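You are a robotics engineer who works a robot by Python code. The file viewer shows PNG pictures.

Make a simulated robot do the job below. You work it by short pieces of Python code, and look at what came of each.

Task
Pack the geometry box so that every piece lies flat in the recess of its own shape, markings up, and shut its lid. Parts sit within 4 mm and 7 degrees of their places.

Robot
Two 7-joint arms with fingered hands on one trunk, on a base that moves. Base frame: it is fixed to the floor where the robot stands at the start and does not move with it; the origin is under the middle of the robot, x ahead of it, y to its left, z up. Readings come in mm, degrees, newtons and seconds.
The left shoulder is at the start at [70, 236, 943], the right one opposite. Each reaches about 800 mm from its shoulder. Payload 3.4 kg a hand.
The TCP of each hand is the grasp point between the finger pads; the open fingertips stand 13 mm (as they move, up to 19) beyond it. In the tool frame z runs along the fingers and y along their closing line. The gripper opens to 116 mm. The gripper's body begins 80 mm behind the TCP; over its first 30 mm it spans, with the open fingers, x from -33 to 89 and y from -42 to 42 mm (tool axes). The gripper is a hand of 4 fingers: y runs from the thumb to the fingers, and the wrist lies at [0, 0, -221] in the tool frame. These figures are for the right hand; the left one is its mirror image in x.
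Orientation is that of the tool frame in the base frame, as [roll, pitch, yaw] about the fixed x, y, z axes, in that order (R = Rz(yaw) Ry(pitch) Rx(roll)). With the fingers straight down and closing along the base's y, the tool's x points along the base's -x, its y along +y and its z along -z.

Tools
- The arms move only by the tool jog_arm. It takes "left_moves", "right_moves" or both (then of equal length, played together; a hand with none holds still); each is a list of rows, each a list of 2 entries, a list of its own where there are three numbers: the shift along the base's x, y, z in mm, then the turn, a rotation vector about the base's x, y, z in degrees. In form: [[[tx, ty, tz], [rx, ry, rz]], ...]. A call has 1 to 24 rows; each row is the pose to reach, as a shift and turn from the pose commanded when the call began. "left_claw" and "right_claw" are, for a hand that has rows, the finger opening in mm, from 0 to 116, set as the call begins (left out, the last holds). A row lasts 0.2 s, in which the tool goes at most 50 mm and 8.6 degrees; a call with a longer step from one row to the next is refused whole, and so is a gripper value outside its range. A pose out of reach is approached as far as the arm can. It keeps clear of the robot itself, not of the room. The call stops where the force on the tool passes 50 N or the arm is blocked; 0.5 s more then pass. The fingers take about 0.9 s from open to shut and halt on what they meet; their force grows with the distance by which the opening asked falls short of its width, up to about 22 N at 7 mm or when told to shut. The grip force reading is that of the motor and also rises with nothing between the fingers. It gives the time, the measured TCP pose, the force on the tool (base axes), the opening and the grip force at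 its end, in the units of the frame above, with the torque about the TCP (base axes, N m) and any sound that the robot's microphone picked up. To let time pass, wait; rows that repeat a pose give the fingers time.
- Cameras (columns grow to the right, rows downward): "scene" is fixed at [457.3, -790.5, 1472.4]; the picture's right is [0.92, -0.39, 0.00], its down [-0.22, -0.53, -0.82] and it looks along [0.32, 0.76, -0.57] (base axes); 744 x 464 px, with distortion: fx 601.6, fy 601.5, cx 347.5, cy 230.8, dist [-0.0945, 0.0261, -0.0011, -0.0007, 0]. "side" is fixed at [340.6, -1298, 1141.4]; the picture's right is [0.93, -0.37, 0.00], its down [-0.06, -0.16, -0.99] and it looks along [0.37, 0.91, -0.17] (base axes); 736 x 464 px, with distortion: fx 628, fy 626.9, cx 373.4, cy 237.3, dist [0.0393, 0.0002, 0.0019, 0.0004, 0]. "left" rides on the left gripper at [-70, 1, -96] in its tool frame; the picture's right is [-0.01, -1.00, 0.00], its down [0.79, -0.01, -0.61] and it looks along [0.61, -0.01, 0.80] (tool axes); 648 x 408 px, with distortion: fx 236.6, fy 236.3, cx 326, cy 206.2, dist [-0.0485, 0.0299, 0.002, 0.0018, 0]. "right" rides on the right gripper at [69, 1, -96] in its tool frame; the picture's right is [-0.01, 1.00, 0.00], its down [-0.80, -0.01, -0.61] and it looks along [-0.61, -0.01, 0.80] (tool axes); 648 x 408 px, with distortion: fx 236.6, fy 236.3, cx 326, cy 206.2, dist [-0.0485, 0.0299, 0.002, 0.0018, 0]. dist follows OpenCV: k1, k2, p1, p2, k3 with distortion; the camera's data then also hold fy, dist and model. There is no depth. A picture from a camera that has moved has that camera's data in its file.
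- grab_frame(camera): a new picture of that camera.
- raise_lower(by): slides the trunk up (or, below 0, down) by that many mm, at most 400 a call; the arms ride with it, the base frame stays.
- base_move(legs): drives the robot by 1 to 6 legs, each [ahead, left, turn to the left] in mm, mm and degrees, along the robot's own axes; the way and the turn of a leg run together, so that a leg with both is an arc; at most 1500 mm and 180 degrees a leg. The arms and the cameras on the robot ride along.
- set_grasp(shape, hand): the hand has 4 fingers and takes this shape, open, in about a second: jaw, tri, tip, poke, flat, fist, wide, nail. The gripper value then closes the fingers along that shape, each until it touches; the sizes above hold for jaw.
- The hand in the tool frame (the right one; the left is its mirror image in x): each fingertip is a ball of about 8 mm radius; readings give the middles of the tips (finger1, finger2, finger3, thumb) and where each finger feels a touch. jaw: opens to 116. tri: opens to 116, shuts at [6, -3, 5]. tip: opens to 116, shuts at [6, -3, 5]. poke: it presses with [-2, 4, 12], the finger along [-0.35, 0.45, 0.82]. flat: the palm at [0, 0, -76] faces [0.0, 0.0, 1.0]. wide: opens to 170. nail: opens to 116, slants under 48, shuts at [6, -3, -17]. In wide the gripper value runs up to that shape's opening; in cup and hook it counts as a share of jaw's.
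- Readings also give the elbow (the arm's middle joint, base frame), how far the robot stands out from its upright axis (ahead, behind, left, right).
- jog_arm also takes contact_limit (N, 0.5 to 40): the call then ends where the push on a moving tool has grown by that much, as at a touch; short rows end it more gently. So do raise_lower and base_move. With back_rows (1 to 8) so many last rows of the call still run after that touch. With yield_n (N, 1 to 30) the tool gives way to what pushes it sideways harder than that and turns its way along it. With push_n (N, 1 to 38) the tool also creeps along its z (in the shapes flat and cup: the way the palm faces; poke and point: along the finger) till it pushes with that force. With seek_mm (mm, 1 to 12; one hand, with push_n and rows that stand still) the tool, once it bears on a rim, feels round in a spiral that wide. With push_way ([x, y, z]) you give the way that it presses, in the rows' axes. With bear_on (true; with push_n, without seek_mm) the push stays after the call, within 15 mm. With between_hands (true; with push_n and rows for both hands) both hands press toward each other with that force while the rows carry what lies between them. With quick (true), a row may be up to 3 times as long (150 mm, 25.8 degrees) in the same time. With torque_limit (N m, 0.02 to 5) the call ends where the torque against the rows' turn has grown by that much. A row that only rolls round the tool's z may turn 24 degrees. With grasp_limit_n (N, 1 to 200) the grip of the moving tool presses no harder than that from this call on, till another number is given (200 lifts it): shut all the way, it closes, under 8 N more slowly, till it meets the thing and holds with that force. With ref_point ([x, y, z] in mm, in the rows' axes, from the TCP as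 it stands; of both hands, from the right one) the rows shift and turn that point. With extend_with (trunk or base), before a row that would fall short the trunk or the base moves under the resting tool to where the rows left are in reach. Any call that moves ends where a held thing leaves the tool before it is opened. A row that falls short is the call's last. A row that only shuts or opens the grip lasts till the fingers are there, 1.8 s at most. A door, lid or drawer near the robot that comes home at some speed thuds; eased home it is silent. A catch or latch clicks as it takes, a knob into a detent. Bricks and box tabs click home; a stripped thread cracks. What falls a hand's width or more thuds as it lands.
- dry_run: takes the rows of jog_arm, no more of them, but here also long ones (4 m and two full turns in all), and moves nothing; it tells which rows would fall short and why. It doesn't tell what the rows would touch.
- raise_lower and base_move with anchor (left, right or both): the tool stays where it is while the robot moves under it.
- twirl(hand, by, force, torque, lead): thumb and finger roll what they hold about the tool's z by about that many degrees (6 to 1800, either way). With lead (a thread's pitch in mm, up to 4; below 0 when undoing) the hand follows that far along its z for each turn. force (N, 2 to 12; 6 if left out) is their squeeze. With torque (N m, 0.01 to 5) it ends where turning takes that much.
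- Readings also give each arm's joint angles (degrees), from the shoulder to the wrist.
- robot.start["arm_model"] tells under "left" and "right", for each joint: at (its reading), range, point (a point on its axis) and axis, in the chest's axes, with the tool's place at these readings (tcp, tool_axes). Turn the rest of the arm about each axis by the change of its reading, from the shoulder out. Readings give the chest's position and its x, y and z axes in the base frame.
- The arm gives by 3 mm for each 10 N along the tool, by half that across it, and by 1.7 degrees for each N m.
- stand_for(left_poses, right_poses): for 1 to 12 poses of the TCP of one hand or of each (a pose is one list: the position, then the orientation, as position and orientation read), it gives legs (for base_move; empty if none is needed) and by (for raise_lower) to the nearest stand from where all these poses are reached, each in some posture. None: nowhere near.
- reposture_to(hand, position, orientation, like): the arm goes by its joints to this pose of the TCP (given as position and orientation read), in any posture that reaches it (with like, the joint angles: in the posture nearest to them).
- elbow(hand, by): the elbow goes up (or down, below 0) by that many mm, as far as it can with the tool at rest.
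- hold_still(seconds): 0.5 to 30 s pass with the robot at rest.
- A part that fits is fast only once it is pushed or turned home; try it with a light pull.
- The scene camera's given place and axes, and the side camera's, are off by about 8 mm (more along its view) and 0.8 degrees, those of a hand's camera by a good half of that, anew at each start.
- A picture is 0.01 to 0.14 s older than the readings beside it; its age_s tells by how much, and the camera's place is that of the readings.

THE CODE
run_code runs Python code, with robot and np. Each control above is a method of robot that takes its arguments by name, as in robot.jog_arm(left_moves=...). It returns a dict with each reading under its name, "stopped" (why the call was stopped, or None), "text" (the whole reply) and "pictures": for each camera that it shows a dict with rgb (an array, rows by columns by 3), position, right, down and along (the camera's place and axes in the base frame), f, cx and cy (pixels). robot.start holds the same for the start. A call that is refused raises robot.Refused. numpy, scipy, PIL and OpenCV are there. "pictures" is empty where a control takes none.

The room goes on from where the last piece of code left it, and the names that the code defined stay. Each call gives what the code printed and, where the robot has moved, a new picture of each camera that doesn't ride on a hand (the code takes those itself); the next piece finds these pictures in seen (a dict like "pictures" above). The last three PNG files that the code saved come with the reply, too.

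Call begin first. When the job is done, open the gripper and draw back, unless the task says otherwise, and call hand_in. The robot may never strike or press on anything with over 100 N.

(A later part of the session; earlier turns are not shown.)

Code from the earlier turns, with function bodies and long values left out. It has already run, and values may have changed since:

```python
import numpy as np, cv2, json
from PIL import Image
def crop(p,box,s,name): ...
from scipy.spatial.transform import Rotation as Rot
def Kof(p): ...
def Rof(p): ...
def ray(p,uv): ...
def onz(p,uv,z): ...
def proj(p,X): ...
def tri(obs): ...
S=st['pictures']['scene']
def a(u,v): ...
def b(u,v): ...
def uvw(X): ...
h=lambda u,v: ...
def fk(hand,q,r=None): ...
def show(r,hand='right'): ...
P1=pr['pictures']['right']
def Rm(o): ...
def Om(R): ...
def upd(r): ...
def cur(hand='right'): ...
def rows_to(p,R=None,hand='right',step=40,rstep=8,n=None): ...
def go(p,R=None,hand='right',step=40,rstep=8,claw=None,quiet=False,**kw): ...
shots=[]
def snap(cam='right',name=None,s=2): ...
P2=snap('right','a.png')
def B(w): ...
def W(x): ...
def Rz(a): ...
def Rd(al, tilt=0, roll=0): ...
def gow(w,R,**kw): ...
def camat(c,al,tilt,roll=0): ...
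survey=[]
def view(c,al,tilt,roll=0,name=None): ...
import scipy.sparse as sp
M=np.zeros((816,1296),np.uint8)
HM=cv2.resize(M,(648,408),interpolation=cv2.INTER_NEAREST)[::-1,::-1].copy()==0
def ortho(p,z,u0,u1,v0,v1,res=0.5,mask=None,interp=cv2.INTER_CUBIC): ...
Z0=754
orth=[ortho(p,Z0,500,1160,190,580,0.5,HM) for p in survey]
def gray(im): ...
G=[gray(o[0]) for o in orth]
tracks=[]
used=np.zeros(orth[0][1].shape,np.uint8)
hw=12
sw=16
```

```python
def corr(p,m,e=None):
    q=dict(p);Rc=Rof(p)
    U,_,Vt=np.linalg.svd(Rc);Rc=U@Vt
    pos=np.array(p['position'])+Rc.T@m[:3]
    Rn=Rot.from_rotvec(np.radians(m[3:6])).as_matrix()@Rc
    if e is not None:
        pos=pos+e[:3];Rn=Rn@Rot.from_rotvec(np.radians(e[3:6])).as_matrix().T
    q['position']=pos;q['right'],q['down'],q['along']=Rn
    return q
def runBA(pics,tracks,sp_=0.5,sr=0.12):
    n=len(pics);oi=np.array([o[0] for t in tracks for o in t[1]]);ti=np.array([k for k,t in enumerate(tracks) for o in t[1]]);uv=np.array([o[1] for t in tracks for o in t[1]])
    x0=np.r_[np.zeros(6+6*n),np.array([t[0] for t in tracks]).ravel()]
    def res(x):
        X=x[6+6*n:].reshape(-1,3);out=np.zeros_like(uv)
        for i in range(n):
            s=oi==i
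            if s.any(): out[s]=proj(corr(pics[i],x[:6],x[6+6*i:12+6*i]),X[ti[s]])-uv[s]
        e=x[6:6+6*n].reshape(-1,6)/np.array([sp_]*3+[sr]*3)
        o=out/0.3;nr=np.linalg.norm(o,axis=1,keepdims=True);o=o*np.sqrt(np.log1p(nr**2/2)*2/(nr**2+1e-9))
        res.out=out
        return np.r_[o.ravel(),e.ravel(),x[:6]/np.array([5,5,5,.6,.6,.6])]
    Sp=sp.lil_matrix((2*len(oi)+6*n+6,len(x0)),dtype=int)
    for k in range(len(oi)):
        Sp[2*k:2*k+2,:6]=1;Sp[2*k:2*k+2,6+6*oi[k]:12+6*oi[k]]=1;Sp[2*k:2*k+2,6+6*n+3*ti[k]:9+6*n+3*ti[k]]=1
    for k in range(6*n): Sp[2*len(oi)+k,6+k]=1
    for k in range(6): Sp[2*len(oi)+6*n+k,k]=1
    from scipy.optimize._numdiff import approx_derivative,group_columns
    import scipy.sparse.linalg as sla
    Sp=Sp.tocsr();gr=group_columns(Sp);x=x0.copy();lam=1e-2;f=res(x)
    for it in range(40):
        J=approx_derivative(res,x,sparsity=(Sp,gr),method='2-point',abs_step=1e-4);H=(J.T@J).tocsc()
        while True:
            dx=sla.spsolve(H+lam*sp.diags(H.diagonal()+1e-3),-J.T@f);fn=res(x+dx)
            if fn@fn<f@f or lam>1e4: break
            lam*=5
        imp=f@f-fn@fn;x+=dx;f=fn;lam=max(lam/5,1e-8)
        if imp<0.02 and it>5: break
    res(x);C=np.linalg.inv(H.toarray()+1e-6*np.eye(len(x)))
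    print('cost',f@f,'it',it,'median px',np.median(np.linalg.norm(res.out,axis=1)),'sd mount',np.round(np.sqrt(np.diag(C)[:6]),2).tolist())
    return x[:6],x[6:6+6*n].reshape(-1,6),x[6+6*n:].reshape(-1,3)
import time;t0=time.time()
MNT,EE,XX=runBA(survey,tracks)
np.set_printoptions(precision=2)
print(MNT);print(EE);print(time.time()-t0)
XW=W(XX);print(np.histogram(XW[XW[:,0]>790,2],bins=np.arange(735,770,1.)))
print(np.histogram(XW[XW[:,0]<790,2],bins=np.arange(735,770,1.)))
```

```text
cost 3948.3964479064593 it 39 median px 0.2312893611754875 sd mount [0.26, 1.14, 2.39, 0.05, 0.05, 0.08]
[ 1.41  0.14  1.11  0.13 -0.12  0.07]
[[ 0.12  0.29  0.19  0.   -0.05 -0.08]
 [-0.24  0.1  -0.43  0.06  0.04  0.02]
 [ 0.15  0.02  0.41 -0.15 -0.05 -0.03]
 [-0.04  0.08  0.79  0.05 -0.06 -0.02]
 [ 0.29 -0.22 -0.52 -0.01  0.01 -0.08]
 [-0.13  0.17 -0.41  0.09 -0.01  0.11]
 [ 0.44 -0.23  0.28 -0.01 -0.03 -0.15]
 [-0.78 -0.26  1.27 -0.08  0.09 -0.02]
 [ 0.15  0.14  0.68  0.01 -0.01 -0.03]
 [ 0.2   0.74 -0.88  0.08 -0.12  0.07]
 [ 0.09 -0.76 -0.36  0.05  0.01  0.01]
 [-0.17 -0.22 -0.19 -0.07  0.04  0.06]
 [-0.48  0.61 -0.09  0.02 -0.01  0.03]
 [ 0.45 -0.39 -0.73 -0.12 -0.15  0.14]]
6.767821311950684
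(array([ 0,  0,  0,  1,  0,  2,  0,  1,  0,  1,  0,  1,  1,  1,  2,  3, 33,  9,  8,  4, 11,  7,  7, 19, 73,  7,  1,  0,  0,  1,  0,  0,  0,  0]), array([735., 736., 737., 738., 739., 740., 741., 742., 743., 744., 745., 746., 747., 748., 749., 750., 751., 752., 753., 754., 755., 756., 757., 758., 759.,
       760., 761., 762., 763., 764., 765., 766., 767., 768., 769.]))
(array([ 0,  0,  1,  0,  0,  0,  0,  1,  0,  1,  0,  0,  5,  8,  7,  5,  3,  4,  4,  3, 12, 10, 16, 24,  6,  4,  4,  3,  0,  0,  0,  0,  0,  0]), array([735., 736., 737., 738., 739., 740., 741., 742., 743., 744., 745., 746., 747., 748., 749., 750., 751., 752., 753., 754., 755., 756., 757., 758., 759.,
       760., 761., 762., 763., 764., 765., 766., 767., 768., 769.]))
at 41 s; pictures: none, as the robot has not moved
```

```python
np.set_printoptions(precision=1)
SV=[corr(p,MNT,EE[i]) for i,p in enumerate(survey)]
def grid(im,u0,u1,v0,v1,res,step=10,col=(255,255,0),alpha=0.25):
    o=im.copy()
    for u in np.arange(np.ceil(u0/step)*step,u1,step):
        x=int(round((u-u0)/res));cv2.line(o,(x,0),(x,im.shape[0]),col,1)
    for v in np.arange(np.ceil(v0/step)*step,v1,step):
        y=int(round((v1-v)/res));cv2.line(o,(0,y),(im.shape[1],y),col,1)
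    o=cv2.addWeighted(o,alpha,im,1-alpha,0)
    ls=step*(2 if step/res<40 else 1)
    for u in np.arange(np.ceil(u0/ls)*ls,u1,ls): cv2.putText(o,'%d'%u,(int((u-u0)/res)-14,12),0,0.42,(255,255,0),1,cv2.LINE_AA)
    for v in np.arange(np.ceil(v0/ls)*ls,v1,ls): cv2.putText(o,'%d'%v,(2,int((v1-v)/res)+4),0,0.42,(255,255,0),1,cv2.LINE_AA)
    return o
def mosaic(pics,z,u0,u1,v0,v1,res,mask=HM,pw=4):
    acc=0;ws=0
    for p in pics:
        im,m=ortho(p,z,u0,u1,v0,v1,res,mask);c=W(p['position'])
        yy,xx=np.mgrid[:m.shape[0],:m.shape[1]]
        d2=(u0+xx*res-c[0])**2+(v1-yy*res-c[1])**2
        w=m*(1/(1+d2/(c[2]-z)**2))**pw*(200/(c[2]-z))**2
        acc=acc+im*w[...,None];ws=ws+w
    return (acc/(ws[...,None]+1e-9)).astype(np.uint8)
def gam(im,g=0.7): return (255*(im/255.)**g).astype(np.uint8)
def sv(im,name): Image.fromarray(im).save(name)
bb=(520,790,270,430,0.2)
sv(grid(gam(mosaic(SV[4:10],758,*bb)),*bb),'a.png')
bb=(790,1160,200,560,0.3)
sv(grid(gam(mosaic(SV,754,*bb,pw=8)),*bb),'b.png')
for X in XW[XW[:,0]<790][np.argsort(XW[XW[:,0]<790,2])]: print(X,end=' ')
```

```text
[759.7 280.7 729.8] [758.8 393.7 737.2] [739.3 280.3 742.3] [783.  284.9 744.2] [719.5 294.1 747.1] [745.5 282.5 747.3] [788.4 312.2 747.5] [691.3 283.7 747.6] [764.3 284.1 748. ] [673.8 355.7 748.1] [717.7 300.4 748.3] [662.5 351.3 748.3] [718.5 317.4 748.6] [720.4 323.3 748.7] [702.8 338.6 748.8] [768.7 282.8 748.8] [641.2 345.2 749. ] [787.1 292.9 749.4] [608.2 305.  749.4] [788.4 333.5 749.5] [572.4 308.  749.5] [601.2 305.1 749.8] [705.4 331.5 749.9] [786.9 298.9 750. ] [611.1 324.8 750.1] [609.2 317.9 750.2] [604.7 319.1 750.3] [731.4 400.3 750.8] [741.2 299.9 750.9] [735.2 300.6 751.2] [723.7 298.2 751.2] [573.7 316.3 751.6] [758.7 316.4 752. ] [751.1 283.2 752.4] [744.9 302.4 752.4] [660.5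 350.9 752.7] [756.2 348.4 753.1] [712.4 286.6 753.3] [689.5 302.9 753.5] [568.7 316.3 753.9] [762.7 303.5 754.2] [697.8 302.5 754.3] [764.5 315.  754.4] [745.5 404.4 755. ] [732.8 323.  755.3] [704.1 355.7 755.4] [622.1 318.8 755.4] [759.9 344.  755.6] [625.1 318.1 755.7] [625.3 305.1 755.7] [733.5 300.7 755.8] [733.6 377.9 755.8] [754.4 397.3 755.8] [751.9 397.5 755.8] [723.  398.1 756. ] [730.3 370.1 756. ] [634.  402.9 756.1] [628.7 306.6 756.1] [745.8 399.8 756.2] [704.5 363.3 756.3] [734.6 371.4 756.3] [717.  380.  756.4] [679.3 285.8 756.7] [732.  294.9 756.9] [725.1 380.2 757. ] [755.  316.4 757.1] [773.2 307.9 757.2] [624.6 297.6 757.2] [687.8 355.9 757.2] [720.2 336.8 757.4] [749.1 315.  757.4] [733.8 293.3 757.5] [765.  309.  757.5] [757.4 397.4 757.5] [735.1 316.8 757.8] [717.1 330.7 757.8] [618.9 334.2 757.9] [765.5 309.7 757.9] [742.8 315.5 757.9] [716.5 386.2 757.9] [708.3 284.4 758. ] [772.9 307.7 758. ] [632.  292.6 758. ] [618.4 361.8 758.1] [619.9 362.  758.1] [557.8 381.2 758.3] [681.9 381.5 758.3] [770.4 377.3 758.4] [774.8 377.6 758.6] [555.7 302.7 758.6] [564.3 384.  758.6] [775.7 376.7 758.6] [681.7 386.1 758.6] [710.8 302.4 758.6] [774.7 308.3 758.7] [774.7 377.3 758.7] [686.9 338.7 758.7] [704.9 292.5 758.8] [706.  301.8 758.8] [707.4 299.6 758.8] [704.  293.7 758.8] [770.9 310.3 758.8] [703.4 317.3 758.9] [686.9 338.4 758.9] [696.6 327.5 759. ] [702.4 317.4 759. ] [759.2 380.  759.5] [602.4 316.1 759.6] [733.1 285.5 759.8] [669.4 369.4 759.8] [718.4 284.7 759.9] [632.4 371.7 760. ] [629.9 365.1 760.1] [633.3 372.  760.3] [783.6 317.9 760.5] [662.5 372.2 761.1] [782.6 319.6 761.5] [784.6 285.3 761.8] [776.5 285.6 762. ] [688.3 354.4 762.2] [782.1 305.6 762.5] [549.2 291.  762.6] [780.9 326.4 773.6]
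at 41 s; pictures: a.png, b.png
```

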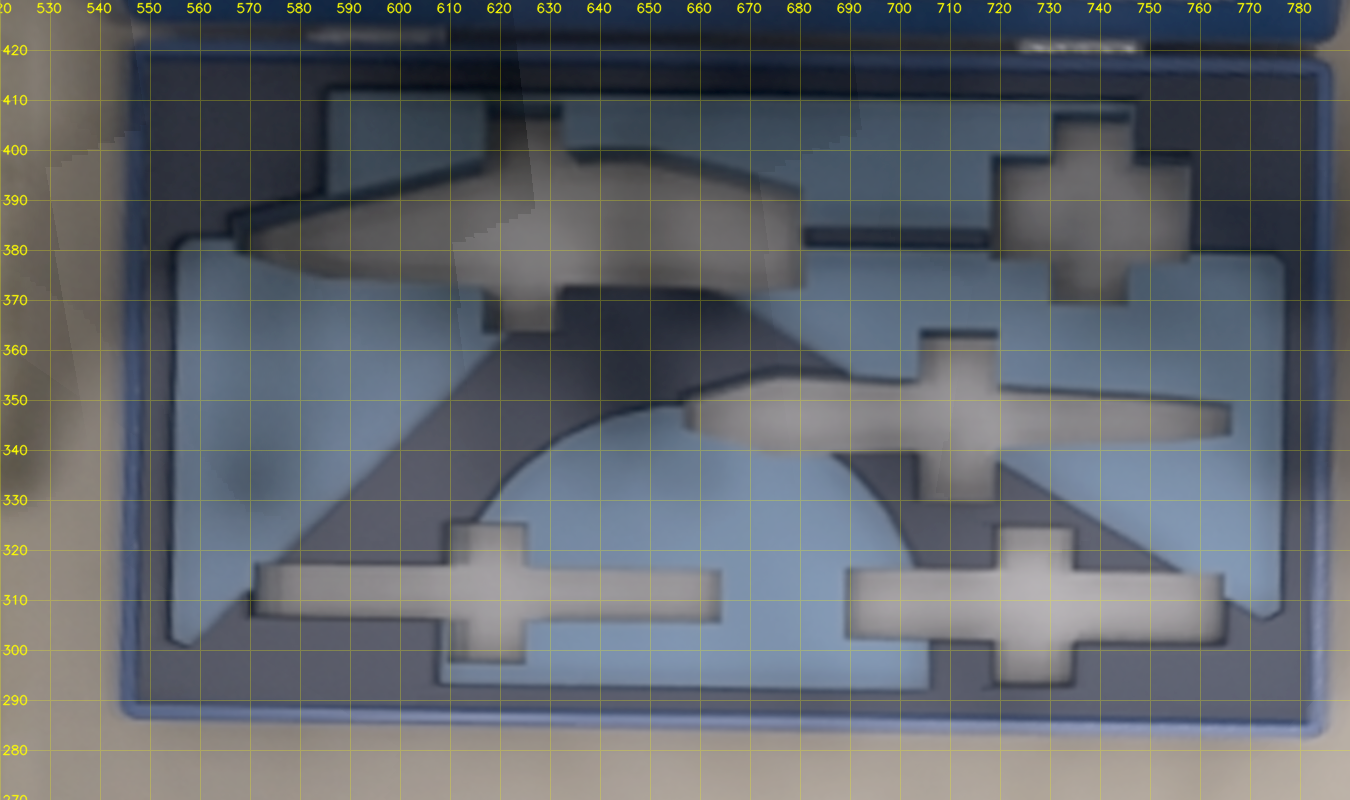

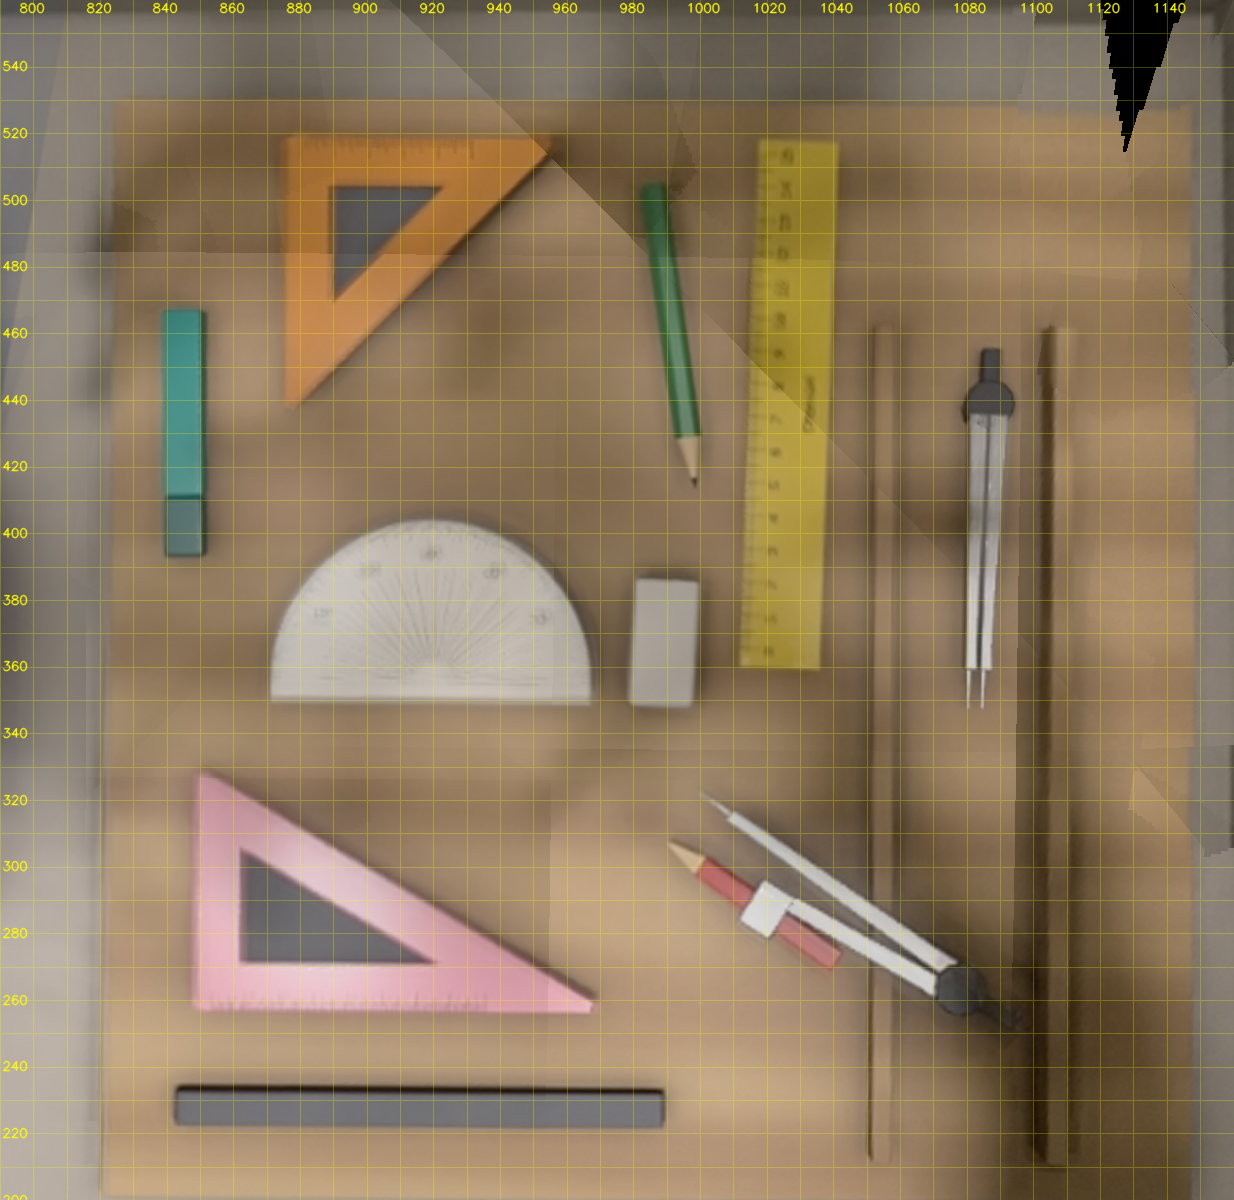

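```python
gow((900,380,880),Rd(90))
Z=[[0,0,0],[0,0,0]]
def claw(w,n=1,hand='right',**kw):
    return upd(robot.jog_arm(**{hand+'_moves':[Z]*n,hand+'_claw':w},**kw))
ims=[]
for w in (70,56,48,40,30,20,10,0):
    r=claw(w,2);print(w,r['right_gripper_width'],r['right_gripper_force'],r['right_fingertips'],W(cur()[0]))
    p=snap('right');ims.append(p['rgb'][::-1,::-1][60:330,164:484])
sv(cv2.resize(np.vstack([np.hstack(ims[:4]),np.hstack(ims[4:])]),None,fx=1.3,fy=1.3,interpolation=cv2.INTER_CUBIC),'a.png')
print(r['text'])
```

```text
at [902.3 380.  879.8] err 2.3 deg 0.4 elb [1067.7  128.2 1061.6] q [104  88 -96 113 -86  98  39] F [1.0, 0.2, -0.2] w 116.0
70 70.2 0.1 [[19.8, 40.4, 3.6], [-18.8, 41.0, 2.7], [-19.9, -41.6, 3.0], [18.8, -42.2, 3.4]] [902.3 380.1 879.8]
56 57.8 0.1 [[18.3, 33.8, -6.8], [-19.0, 33.9, -7.3], [-18.6, -34.1, -6.8], [18.7, -34.5, -8.7]] [902.3 380.1 879.8]
48 48.3 0.0 [[18.8, 28.6, -12.4], [-18.7, 29.7, -13.1], [-18.8, -28.6, -12.6], [19.7, -28.9, -14.1]] [902.3 380.1 879.8]
40 40.3 0.2 [[19.6, 26.0, -16.1], [-18.4, 26.4, -16.6], [-18.9, -25.1, -16.5], [19.1, -26.8, -15.0]] [902.3 380.1 879.8]
30 29.3 0.1 [[18.6, 23.0, -17.2], [-18.7, 23.2, -17.9], [-18.9, -23.4, -16.8], [18.5, -23.1, -17.2]] [902.3 380.1 879.8]
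20 19.5 0.2 [[19.0, 17.3, -17.7], [-18.6, 17.8, -18.2], [-19.0, -16.7, -18.0], [19.2, -18.2, -17.9]] [902.3 380.1 879.8]
10 9.6 0.1 [[18.1, 12.6, -18.5], [-19.8, 11.4, -18.0], [-19.1, -12.8, -17.4], [18.9, -12.8, -17.8]] [902.3 380.1 879.8]
0 0.0 21.8 [[18.8, 4.6, -19.3], [-18.6, 4.2, -19.8], [-19.3, -5.3, -18.6], [19.5, -4.7, -18.6]] [902.3 380.1 879.8]
time: 53.6
left_position: [463.4, 92.5, 1066.0]
left_orientation: [179.9, -0.1, -104.2]
left_ft_force: [0.0, 0.0, 0.3]
left_mean force: [0.0, 0.05, -0.19]
left_ft_torque: [0.01, 0.0, 0.0]
left_gripper_width: 115.9
left_gripper_force: 0.1
left_shape: jaw
left_fingertips: [[-19.2, 66.2, 4.7], [19.4, 66.5, 4.3], [18.3, -65.0, 5.3], [-19.2, -65.8, 5.5]]
left_joint angles: [135.1, 32.8, -107.3, 89.1, -53.1, 99.6, -36.4]
left_elbow: [195.8, -45.3, 1216.7]
right_position: [975.1, -88.0, 879.8]
right_orientation: [179.8, 0.3, -28.0]
right_ft_force: [0.6, -0.5, -1.0]
right_mean force: [-0.03, -0.2, -0.03]
right_ft_torque: [0.0, 0.0, -0.02]
right_gripper_width: 0.0
right_gripper_force: 21.8
right_shape: nail
right_fingertips: [[18.8, 4.6, -19.3], [-18.6, 4.2, -19.8], [-19.3, -5.3, -18.6], [19.5, -4.7, -18.6]]
right_joint angles: [104.2, 87.5, -95.6, 112.8, -85.8, 97.5, 39.2]
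right_elbow: [1002.9, -388.1, 1061.6]
right joints allow a turn about the tool's z of: [130.0, -210.0]
trunk travel left (down, up): [-560.0, 380.0]
robot x, y, heading: [486.4, -373.5, 75.9]
stands out: [541.0, 263.0, 433.0, 570.0]
chest position: [487.4, -371.2, 1052.9]
chest axes: [[0.2459, 0.9693, -0.0023], [-0.9693, 0.2459, 0.0009], [0.0015, 0.002, 1.0]]
at 54 s; pictures: scene, side, a.png
```

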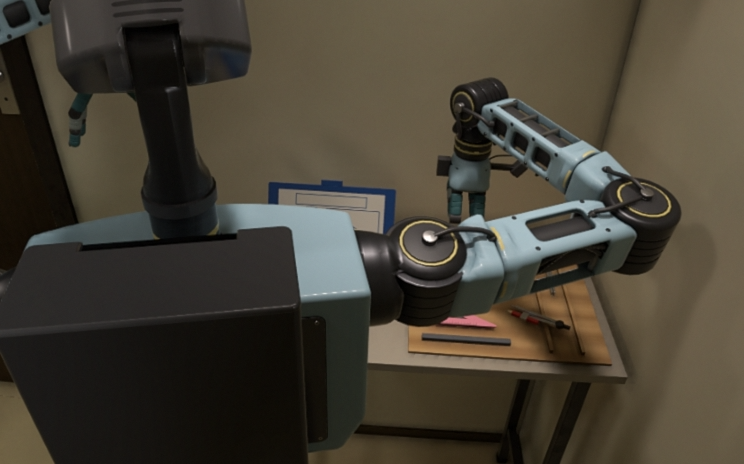

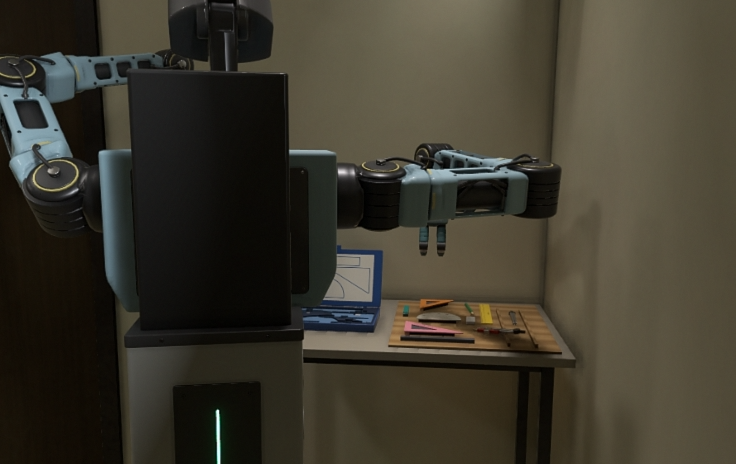

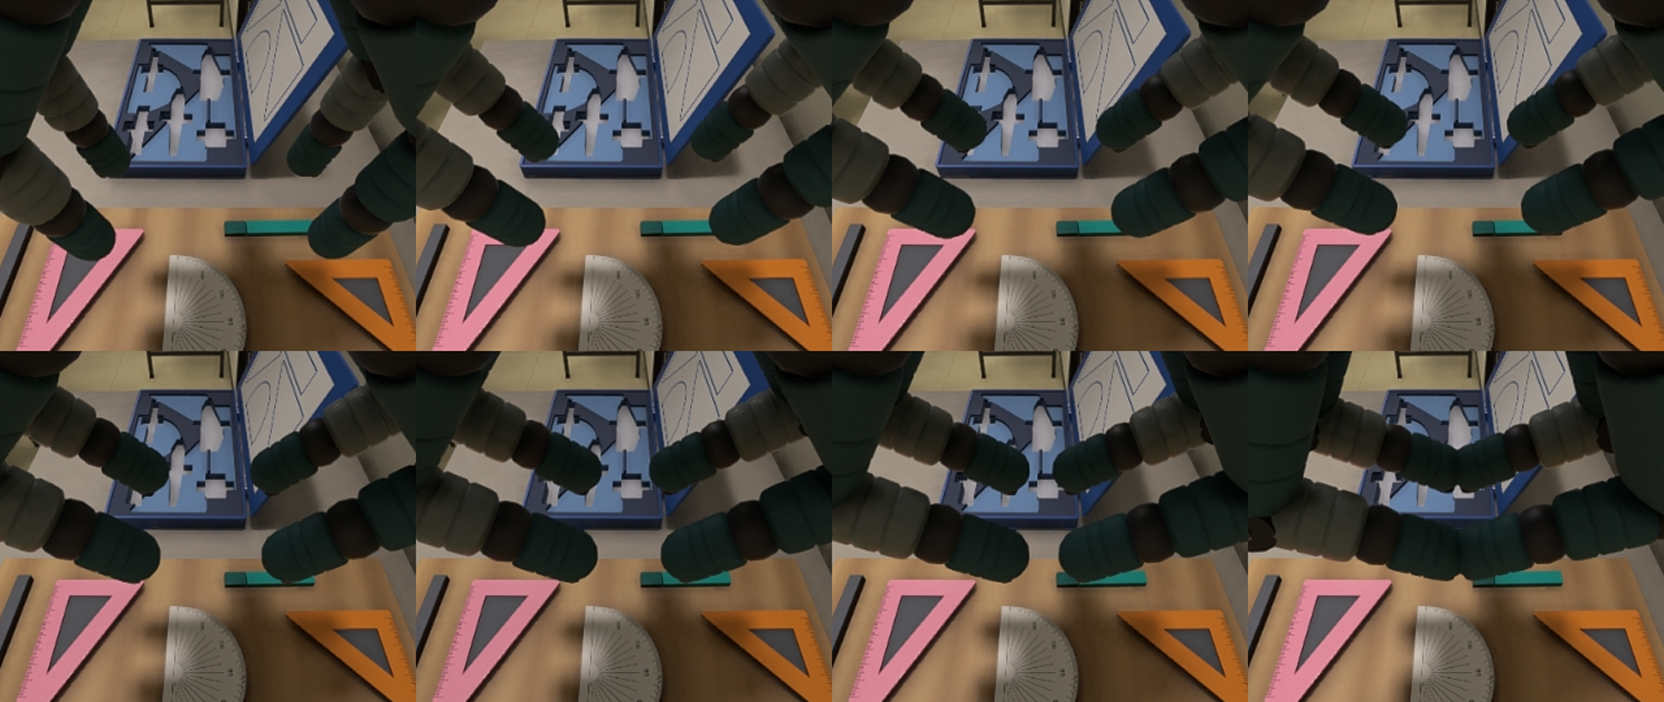

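```python
Rs=[];Ps=[]
for p in survey+shots[-8:]:
    Ps.append(p['R'].T@(p['position']-p['tcp']));Rs.append(Rof(p)@p['R'])
Rc=np.mean(Rs,0);U_,_,V_=np.linalg.svd(Rc);Rc=U_@V_
print(np.mean(Ps,0),np.std(Ps,0))
TC0={k:survey[0][k] for k in('f','fy','cx','cy','dist')};TC0['position']=np.mean(Ps,0);TC0['right'],TC0['down'],TC0['along']=Rc
TC=corr(TC0,MNT)
def toolplane(rgb,x=19,y0=-90,y1=90,z0=-80,z1=20,res=0.25):
    Y,Zz=np.meshgrid(np.arange(y0,y1,res),np.arange(z0,z1,res));px=proj(TC,np.c_[np.full(Y.size,x),Y.ravel(),Zz.ravel()])
    im=cv2.remap(rgb,px[:,0].reshape(Y.shape).astype(np.float32),px[:,1].reshape(Y.shape).astype(np.float32),cv2.INTER_CUBIC)
    return grid(gam(im,0.55),y0,y1,-z1,-z0,res)
sv(np.vstack([np.hstack([toolplane(shots[i]['rgb']) for i in pr_]) for pr_ in[(-8,-7),(-4,-3),(-2,-1)]]),'a.png')
sv(cv2.resize(gam(shots[-3]['rgb'][::-1,::-1][130:290,200:450],0.55),None,fx=5,fy=5,interpolation=cv2.INTER_CUBIC),'b.png')
crop(seen['side'],(390,150,480,270),8,'c.png')
```

```text
[ 69.8   1.  -97.1] [0.8 0.9 0.7]
at 54 s; pictures: a.png, b.png, c.png
```

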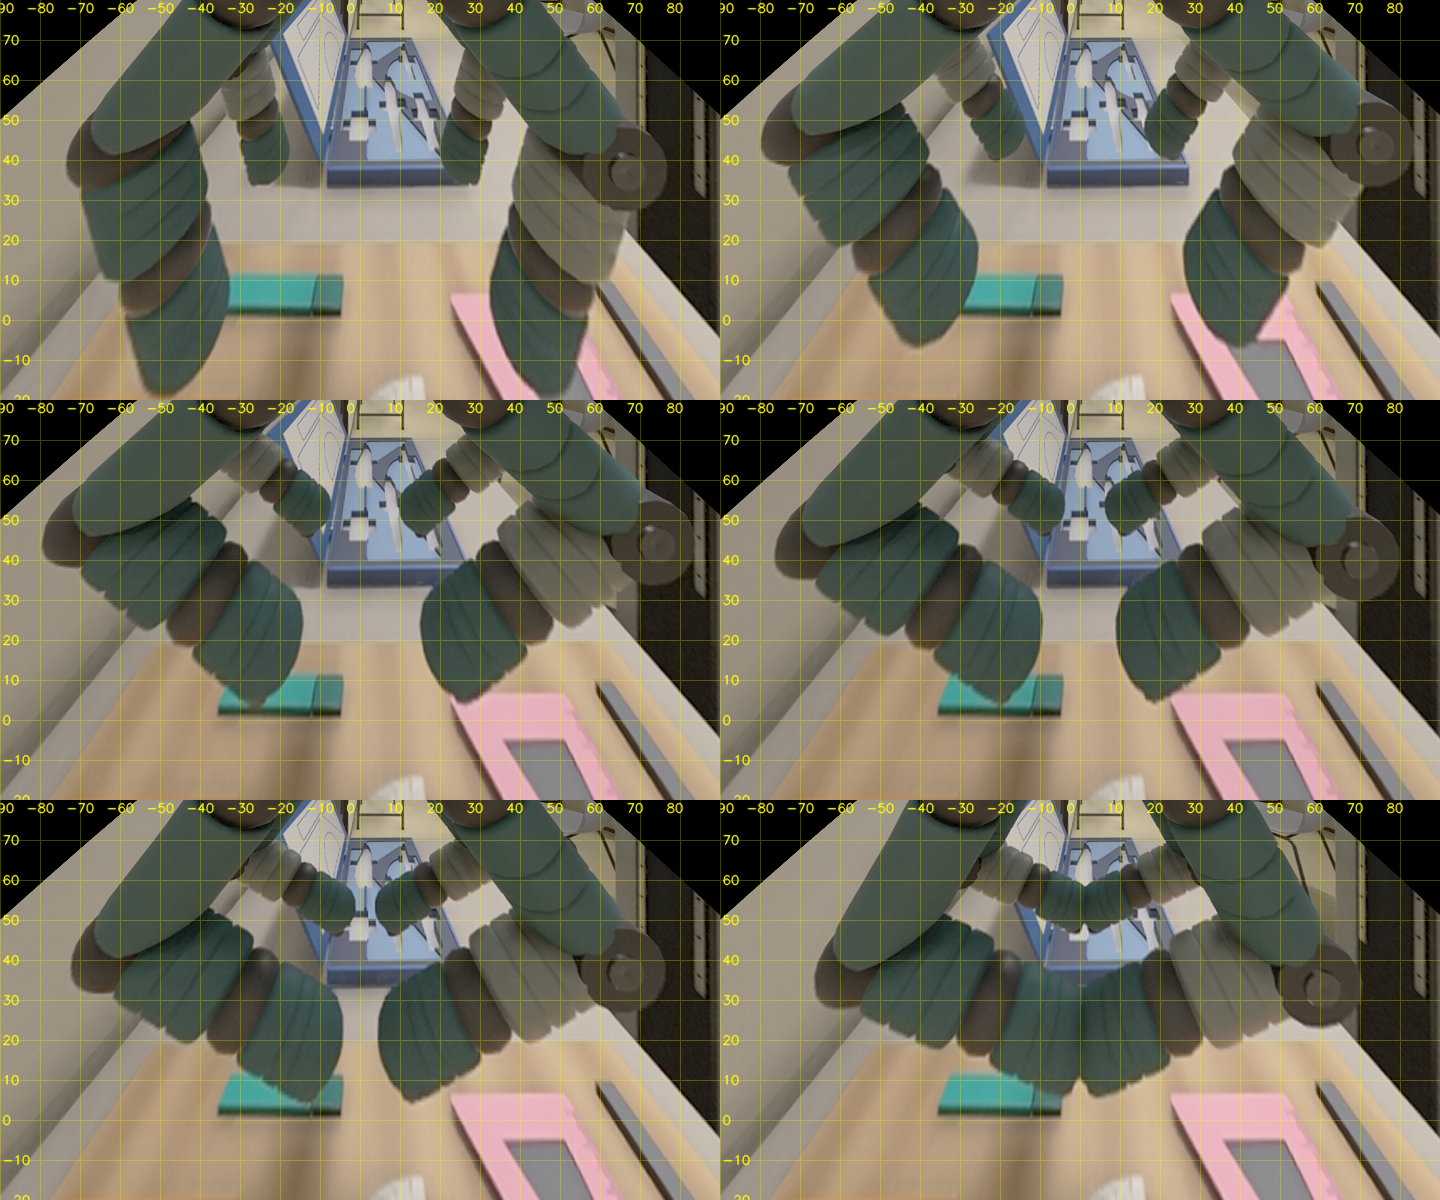

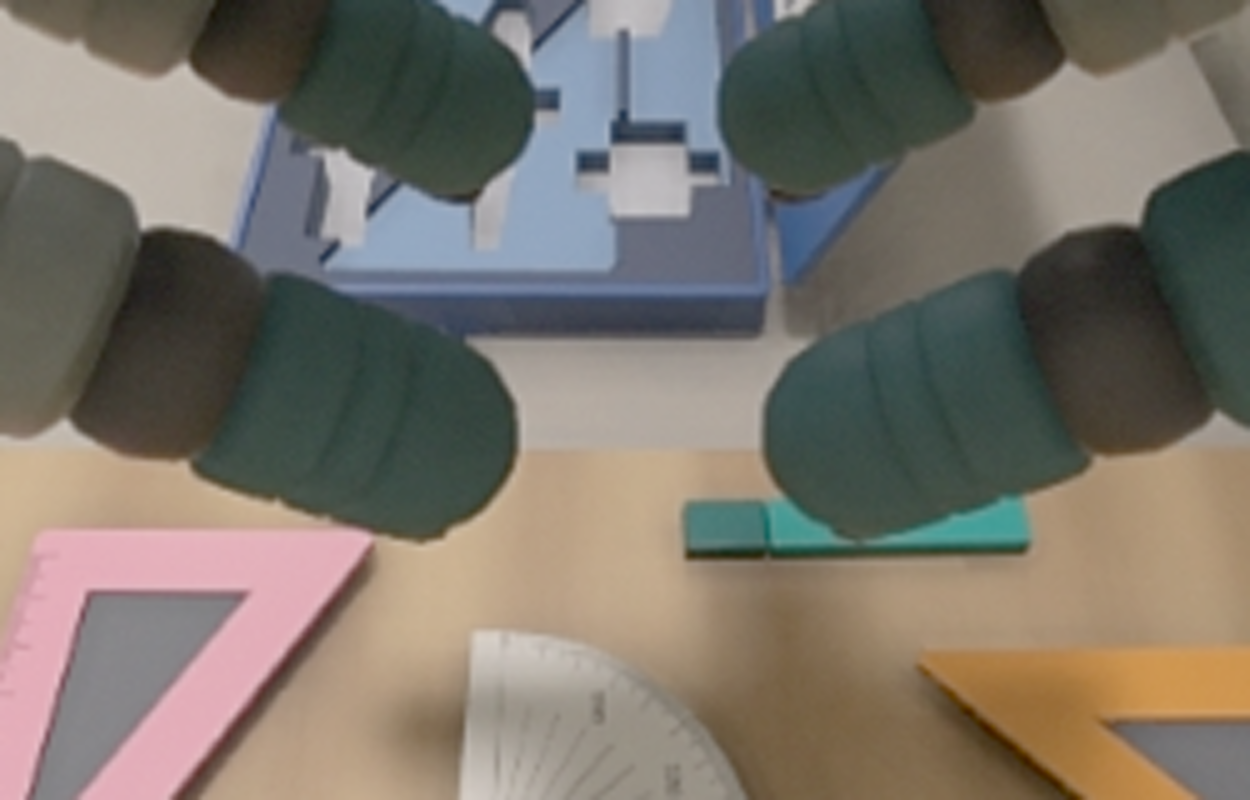

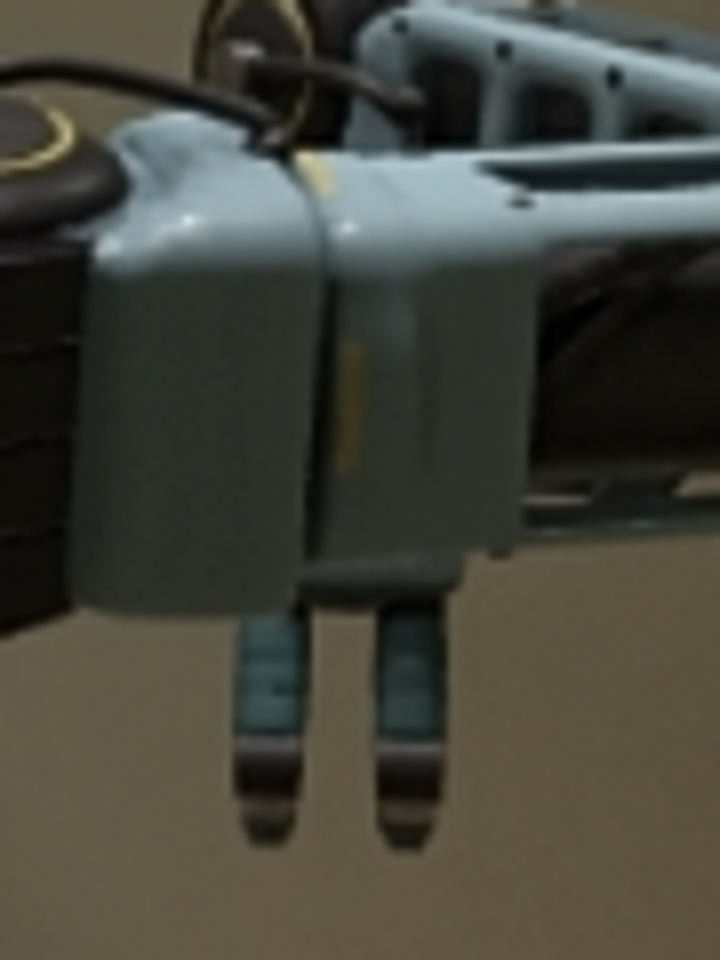

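```python
claw(60)
out=[];raw=[];SHP={}
for sh in('jaw','tip','tri'):
    upd(robot.set_grasp(shape=sh,hand='right'));row=[]
    for w in (55,25,8):
        r=claw(w,2);print(sh,w,r['right_gripper_width'],r['right_gripper_force'],r['right_fingertips'])
        p=snap('right');SHP[sh,w]=p
        if w!=55: row.append(toolplane(p['rgb']))
        raw.append(gam(p['rgb'][::-1,::-1][0:330,124:524]))
    out.append(np.hstack(row))
sv(np.vstack(out),'a.png')
sv(np.vstack([np.hstack(raw[i:i+3]) for i in(0,3,6)]),'b.png')
f2=lambda u,v:(647-(u/2-.25),407-(v/2-.25))
for n,o in [('lid TL',[(SV[9],f2(849,166)),(corr(P1,MNT),h(666,519))]),('lid TR',[(corr(P2,MNT),h(633,422)),(S,a(581,87))]),('tab R',[(SV[9],f2(1163,301)),(corr(P2,MNT),h(778,451)),(SV[7],f2(725,70))]),('tab R top',[(SV[9],f2(1220,276)),(corr(P2,MNT),h(778,464)),(corr(P1,MNT),h(445,498))]),('tab L top',[(SV[9],f2(1136,168)),(corr(P2,MNT),h(832,473)),(corr(P1,MNT),h(508,508))]),('ruler outline TR',[(SV[9],f2(1150,510)),(SV[7],f2(835,130)),(corr(P2,MNT),h(713,411))]),('tri outline BR',[(SV[9],f2(886,631)),(SV[7],f2(837,308)),(SV[5],f2(746,257))])]:
    X,e=tri(o);print(n,W(X),e)
```

```text
jaw 55 54.5 0.1 [[19.0, 35.1, 4.5], [-19.1, 35.1, 3.9], [-19.2, -35.5, 4.2], [19.1, -35.3, 4.0]]
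jaw 25 25.4 0.1 [[18.8, 20.4, 4.4], [-18.9, 20.1, 4.1], [-18.6, -20.9, 3.8], [19.0, -20.2, 4.5]]
jaw 8 8.0 0.0 [[19.5, 10.6, 4.1], [-18.8, 10.4, 4.4], [-18.6, -10.7, 4.0], [19.1, -12.0, 4.8]]
tip 55 54.3 0.1 [[18.5, 34.5, 5.1], [-18.6, 35.1, 5.1], [-19.3, -35.2, 5.2], [18.7, -35.4, 5.0]]
tip 25 26.1 0.2 [[19.2, 19.7, 3.4], [-18.7, 19.6, 4.1], [-18.9, -19.5, 4.3], [19.5, -21.0, 4.2]]
tip 8 5.5 0.1 [[19.5, 10.7, 5.3], [-19.2, 11.2, 4.6], [-19.4, -12.1, 5.2], [18.9, -11.8, 5.8]]
tri 55 54.2 0.1 [[19.8, 35.4, 4.9], [-19.4, 35.0, 5.6], [-19.0, -34.9, 5.1], [18.8, -34.4, 4.5]]
tri 25 23.9 0.0 [[19.1, 19.9, 3.9], [-19.5, 20.2, 4.1], [-18.1, -20.0, 4.1], [18.7, -20.0, 5.1]]
tri 8 9.2 0.1 [[19.1, 10.9, 3.4], [-19.2, 11.1, 3.4], [-19.2, -11.1, 3.7], [18.8, -11.3, 4.3]]
lid TL [553.1 460.1 857.2] [array([-28.4,  29.4]), array([ -2.6, -22.2])]
lid TR [784.8 448.6 916.4] [array([4.3, 2.1]), array([2.8, 1. ])]
tab R [687.3 470.6 888.9] [array([ 1.1, -0.7]), array([0.2, 0.3]), array([-0.2,  0.1])]
tab R top [685.9 476.4 894.7] [array([ 3.7, -2.1]), array([0.4, 0.1]), array([-0.4,  0.9])]
tab L top [647.6 475.9 894.9] [array([ 3.7, -1.6]), array([0. , 0.2]), array([-0.4,  0.8])]
ruler outline TR [733.3 462.6 870.3] [array([1.4, 0.1]), array([-0.5, -0.9]), array([0.1, 0.8])]
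tri outline BR [757.6 431.5 793.3] [array([ 0.3, -0.3]), array([ 0. , -0.2]), array([0.2, 0.6])]
at 72 s; pictures: scene, side, a.png, b.png
```

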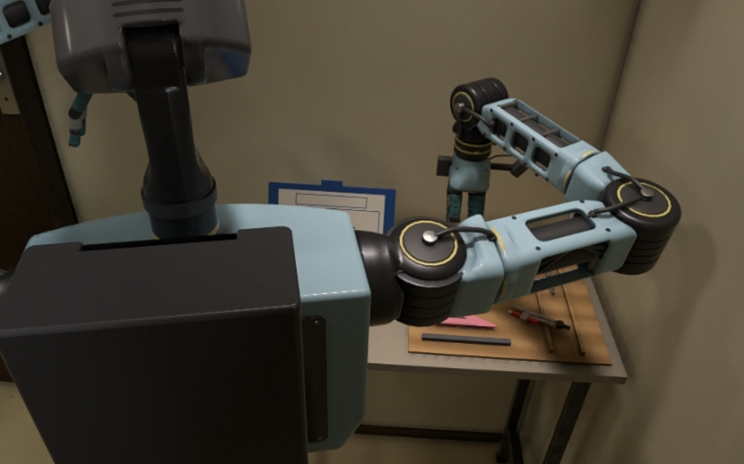

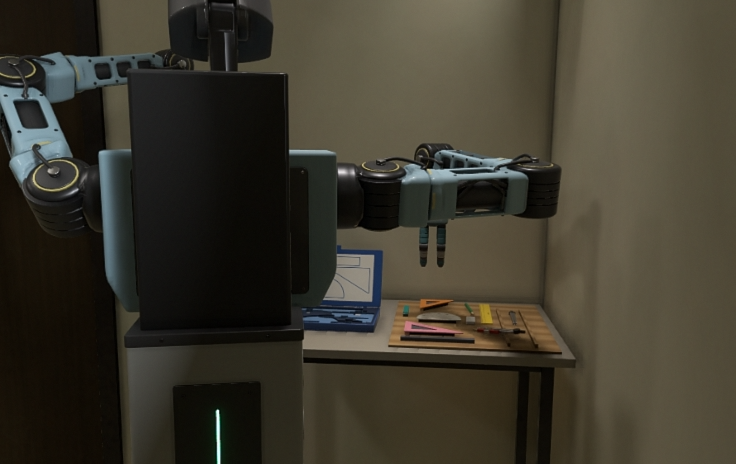

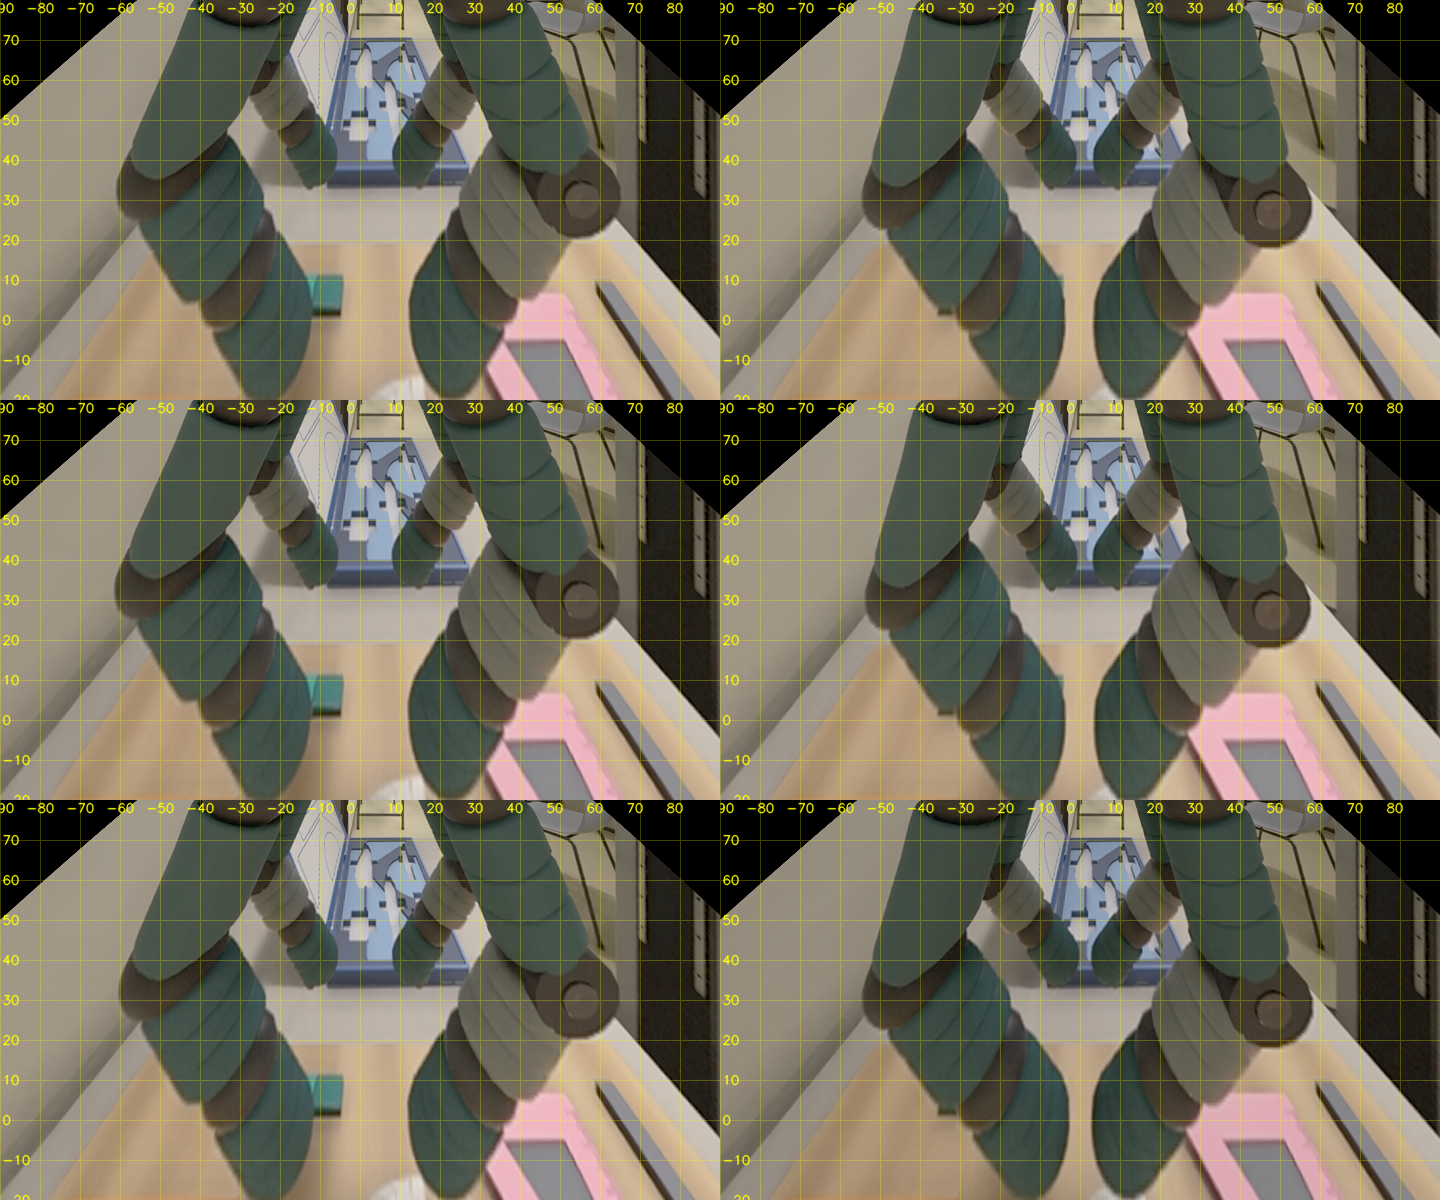

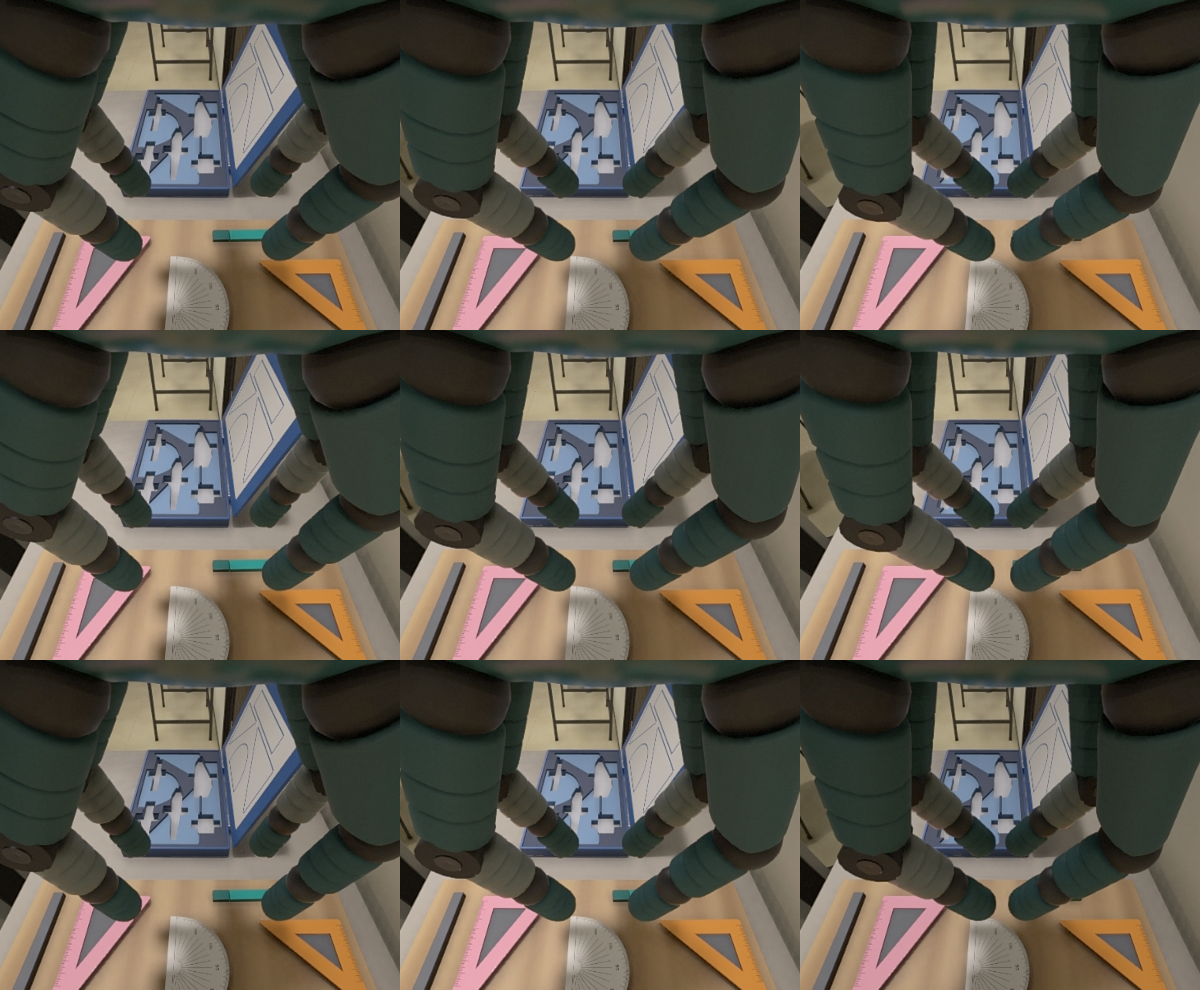

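```python
TC0['position']=np.mean(Ps[:15],0);print(TC0['position'])
dd=np.array([p['tcp']+p['R']@TC0['position']-p['position'] for p in survey])
np.set_printoptions(precision=2)
print(np.c_[dd,EE[:,:3]]);print('slope',(dd*EE[:,:3]).sum()/(dd*dd).sum(),'corr',np.corrcoef(dd.ravel(),EE[:,:3].ravel())[0,1])
np.set_printoptions(precision=1)
upd(robot.set_grasp(shape='jaw',hand='right'))
claw(20)
gow((930,440,810),Rd(90))
gow((930,440,775),Rd(90))
pA=snap('right','a.png')
def down(d,lim=2,step=2,hand='right',**kw):
    n=int(np.ceil(abs(d)/step))
    r=upd(robot.jog_arm(**{hand+'_moves':[[[0,0,-d*(i+1)/n],[0,0,0]] for i in range(n)]},contact_limit=lim,**kw))
    print('down:',r['stopped'],W(r[hand+'_position']),'F',r[hand+'_ft_force'],'T',r[hand+'_ft_torque'],'w',r[hand+'_gripper_width']);return r
r=down(18,2.5,1)
r=upd(robot.hold_still(seconds=1));print(r['text'])
```

```text
[ 69.7   0.6 -97. ]
[[ 0.52  0.16  1.27  0.12  0.29  0.19]
 [-0.78  1.2   0.07 -0.24  0.1  -0.43]
 [-0.45 -0.15  0.56  0.15  0.02  0.41]
 [ 0.39  0.05  0.29 -0.04  0.08  0.79]
 [ 0.18 -0.04 -0.39  0.29 -0.22 -0.52]
 [-0.96  0.43 -1.21 -0.13  0.17 -0.41]
 [ 0.06 -1.11  0.78  0.44 -0.23  0.28]
 [-1.97 -2.16  0.39 -0.78 -0.26  1.27]
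 [-0.31  0.15  1.62  0.15  0.14  0.68]
 [ 0.23  0.17 -1.01  0.2   0.74 -0.88]
 [-0.81 -0.16 -0.47  0.09 -0.76 -0.36]
 [-0.97 -0.24 -0.88 -0.17 -0.22 -0.19]
 [-1.33  0.4   0.19 -0.48  0.61 -0.09]
 [-0.85  0.14 -0.31  0.45 -0.39 -0.73]]
slope 0.3092796888007023 corr 0.5652064724392356
at [928.4 436.9 808.5] err 3.8 deg 0.2 elb [1056.4  155.2 1053.4] q [  96   80 -100   96  -90   86   30] F [0.5, -0.4, -0.2] w 19.7
at [930.1 440.6 777. ] err 2.1 deg 0.4 elb [1050.1  164.4 1047.9] q [  92   79 -101   94  -90   80   30] F [-0.2, -0.1, -0.4] w 19.7
down: None [930.6 442.8 761.4] F [0.5, 0.0, 1.4] T [-0.06, 0.03, 0.02] w 19.6
time: 81.9
left_position: [463.3, 92.3, 1066.0]
left_orientation: [179.9, -0.1, -104.2]
left_ft_force: [-0.9, -0.7, -0.2]
left_mean force: [0.07, -0.29, -0.25]
left_ft_torque: [0.02, 0.0, -0.01]
left_gripper_width: 115.9
left_gripper_force: 0.0
left_shape: jaw
left_fingertips: [[-19.2, 66.2, 4.7], [19.4, 66.5, 4.3], [18.3, -65.0, 5.3], [-19.2, -65.8, 5.5]]
left_joint angles: [135.1, 32.8, -107.3, 89.1, -53.1, 99.6, -36.4]
left_elbow: [196.3, -43.9, 1218.9]
right_position: [1029.3, -45.8, 761.3]
right_orientation: [180.0, -0.1, -28.4]
right_ft_force: [1.0, -0.6, 1.6]
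right_mean force: [0.73, -0.44, 2.64]
right_ft_torque: [0.0, 0.04, -0.04]
right_gripper_width: 20.3
right_gripper_force: 0.1
right_shape: jaw
right_fingertips: [[18.8, 17.8, 3.7], [-19.8, 18.0, 5.4], [-18.7, -18.4, 4.2], [18.4, -17.9, 4.8]]
right_touch: [-, [-18.7, 18.8, 14.7], [-18.7, -20.0, 12.8], -]
right_joint angles: [89.8, 78.0, -101.9, 93.3, -90.9, 77.8, 29.6]
right_elbow: [1003.8, -344.3, 1047.6]
trunk travel left (down, up): [-560.0, 380.0]
robot x, y, heading: [486.4, -373.5, 75.9]
stands out: [541.0, 263.0, 433.0, 557.0]
chest position: [487.3, -371.2, 1052.9]
chest axes: [[0.2459, 0.9693, -0.0022], [-0.9693, 0.2459, 0.0009], [0.0014, 0.0019, 1.0]]
at 82 s; pictures: scene, side, a.png
```

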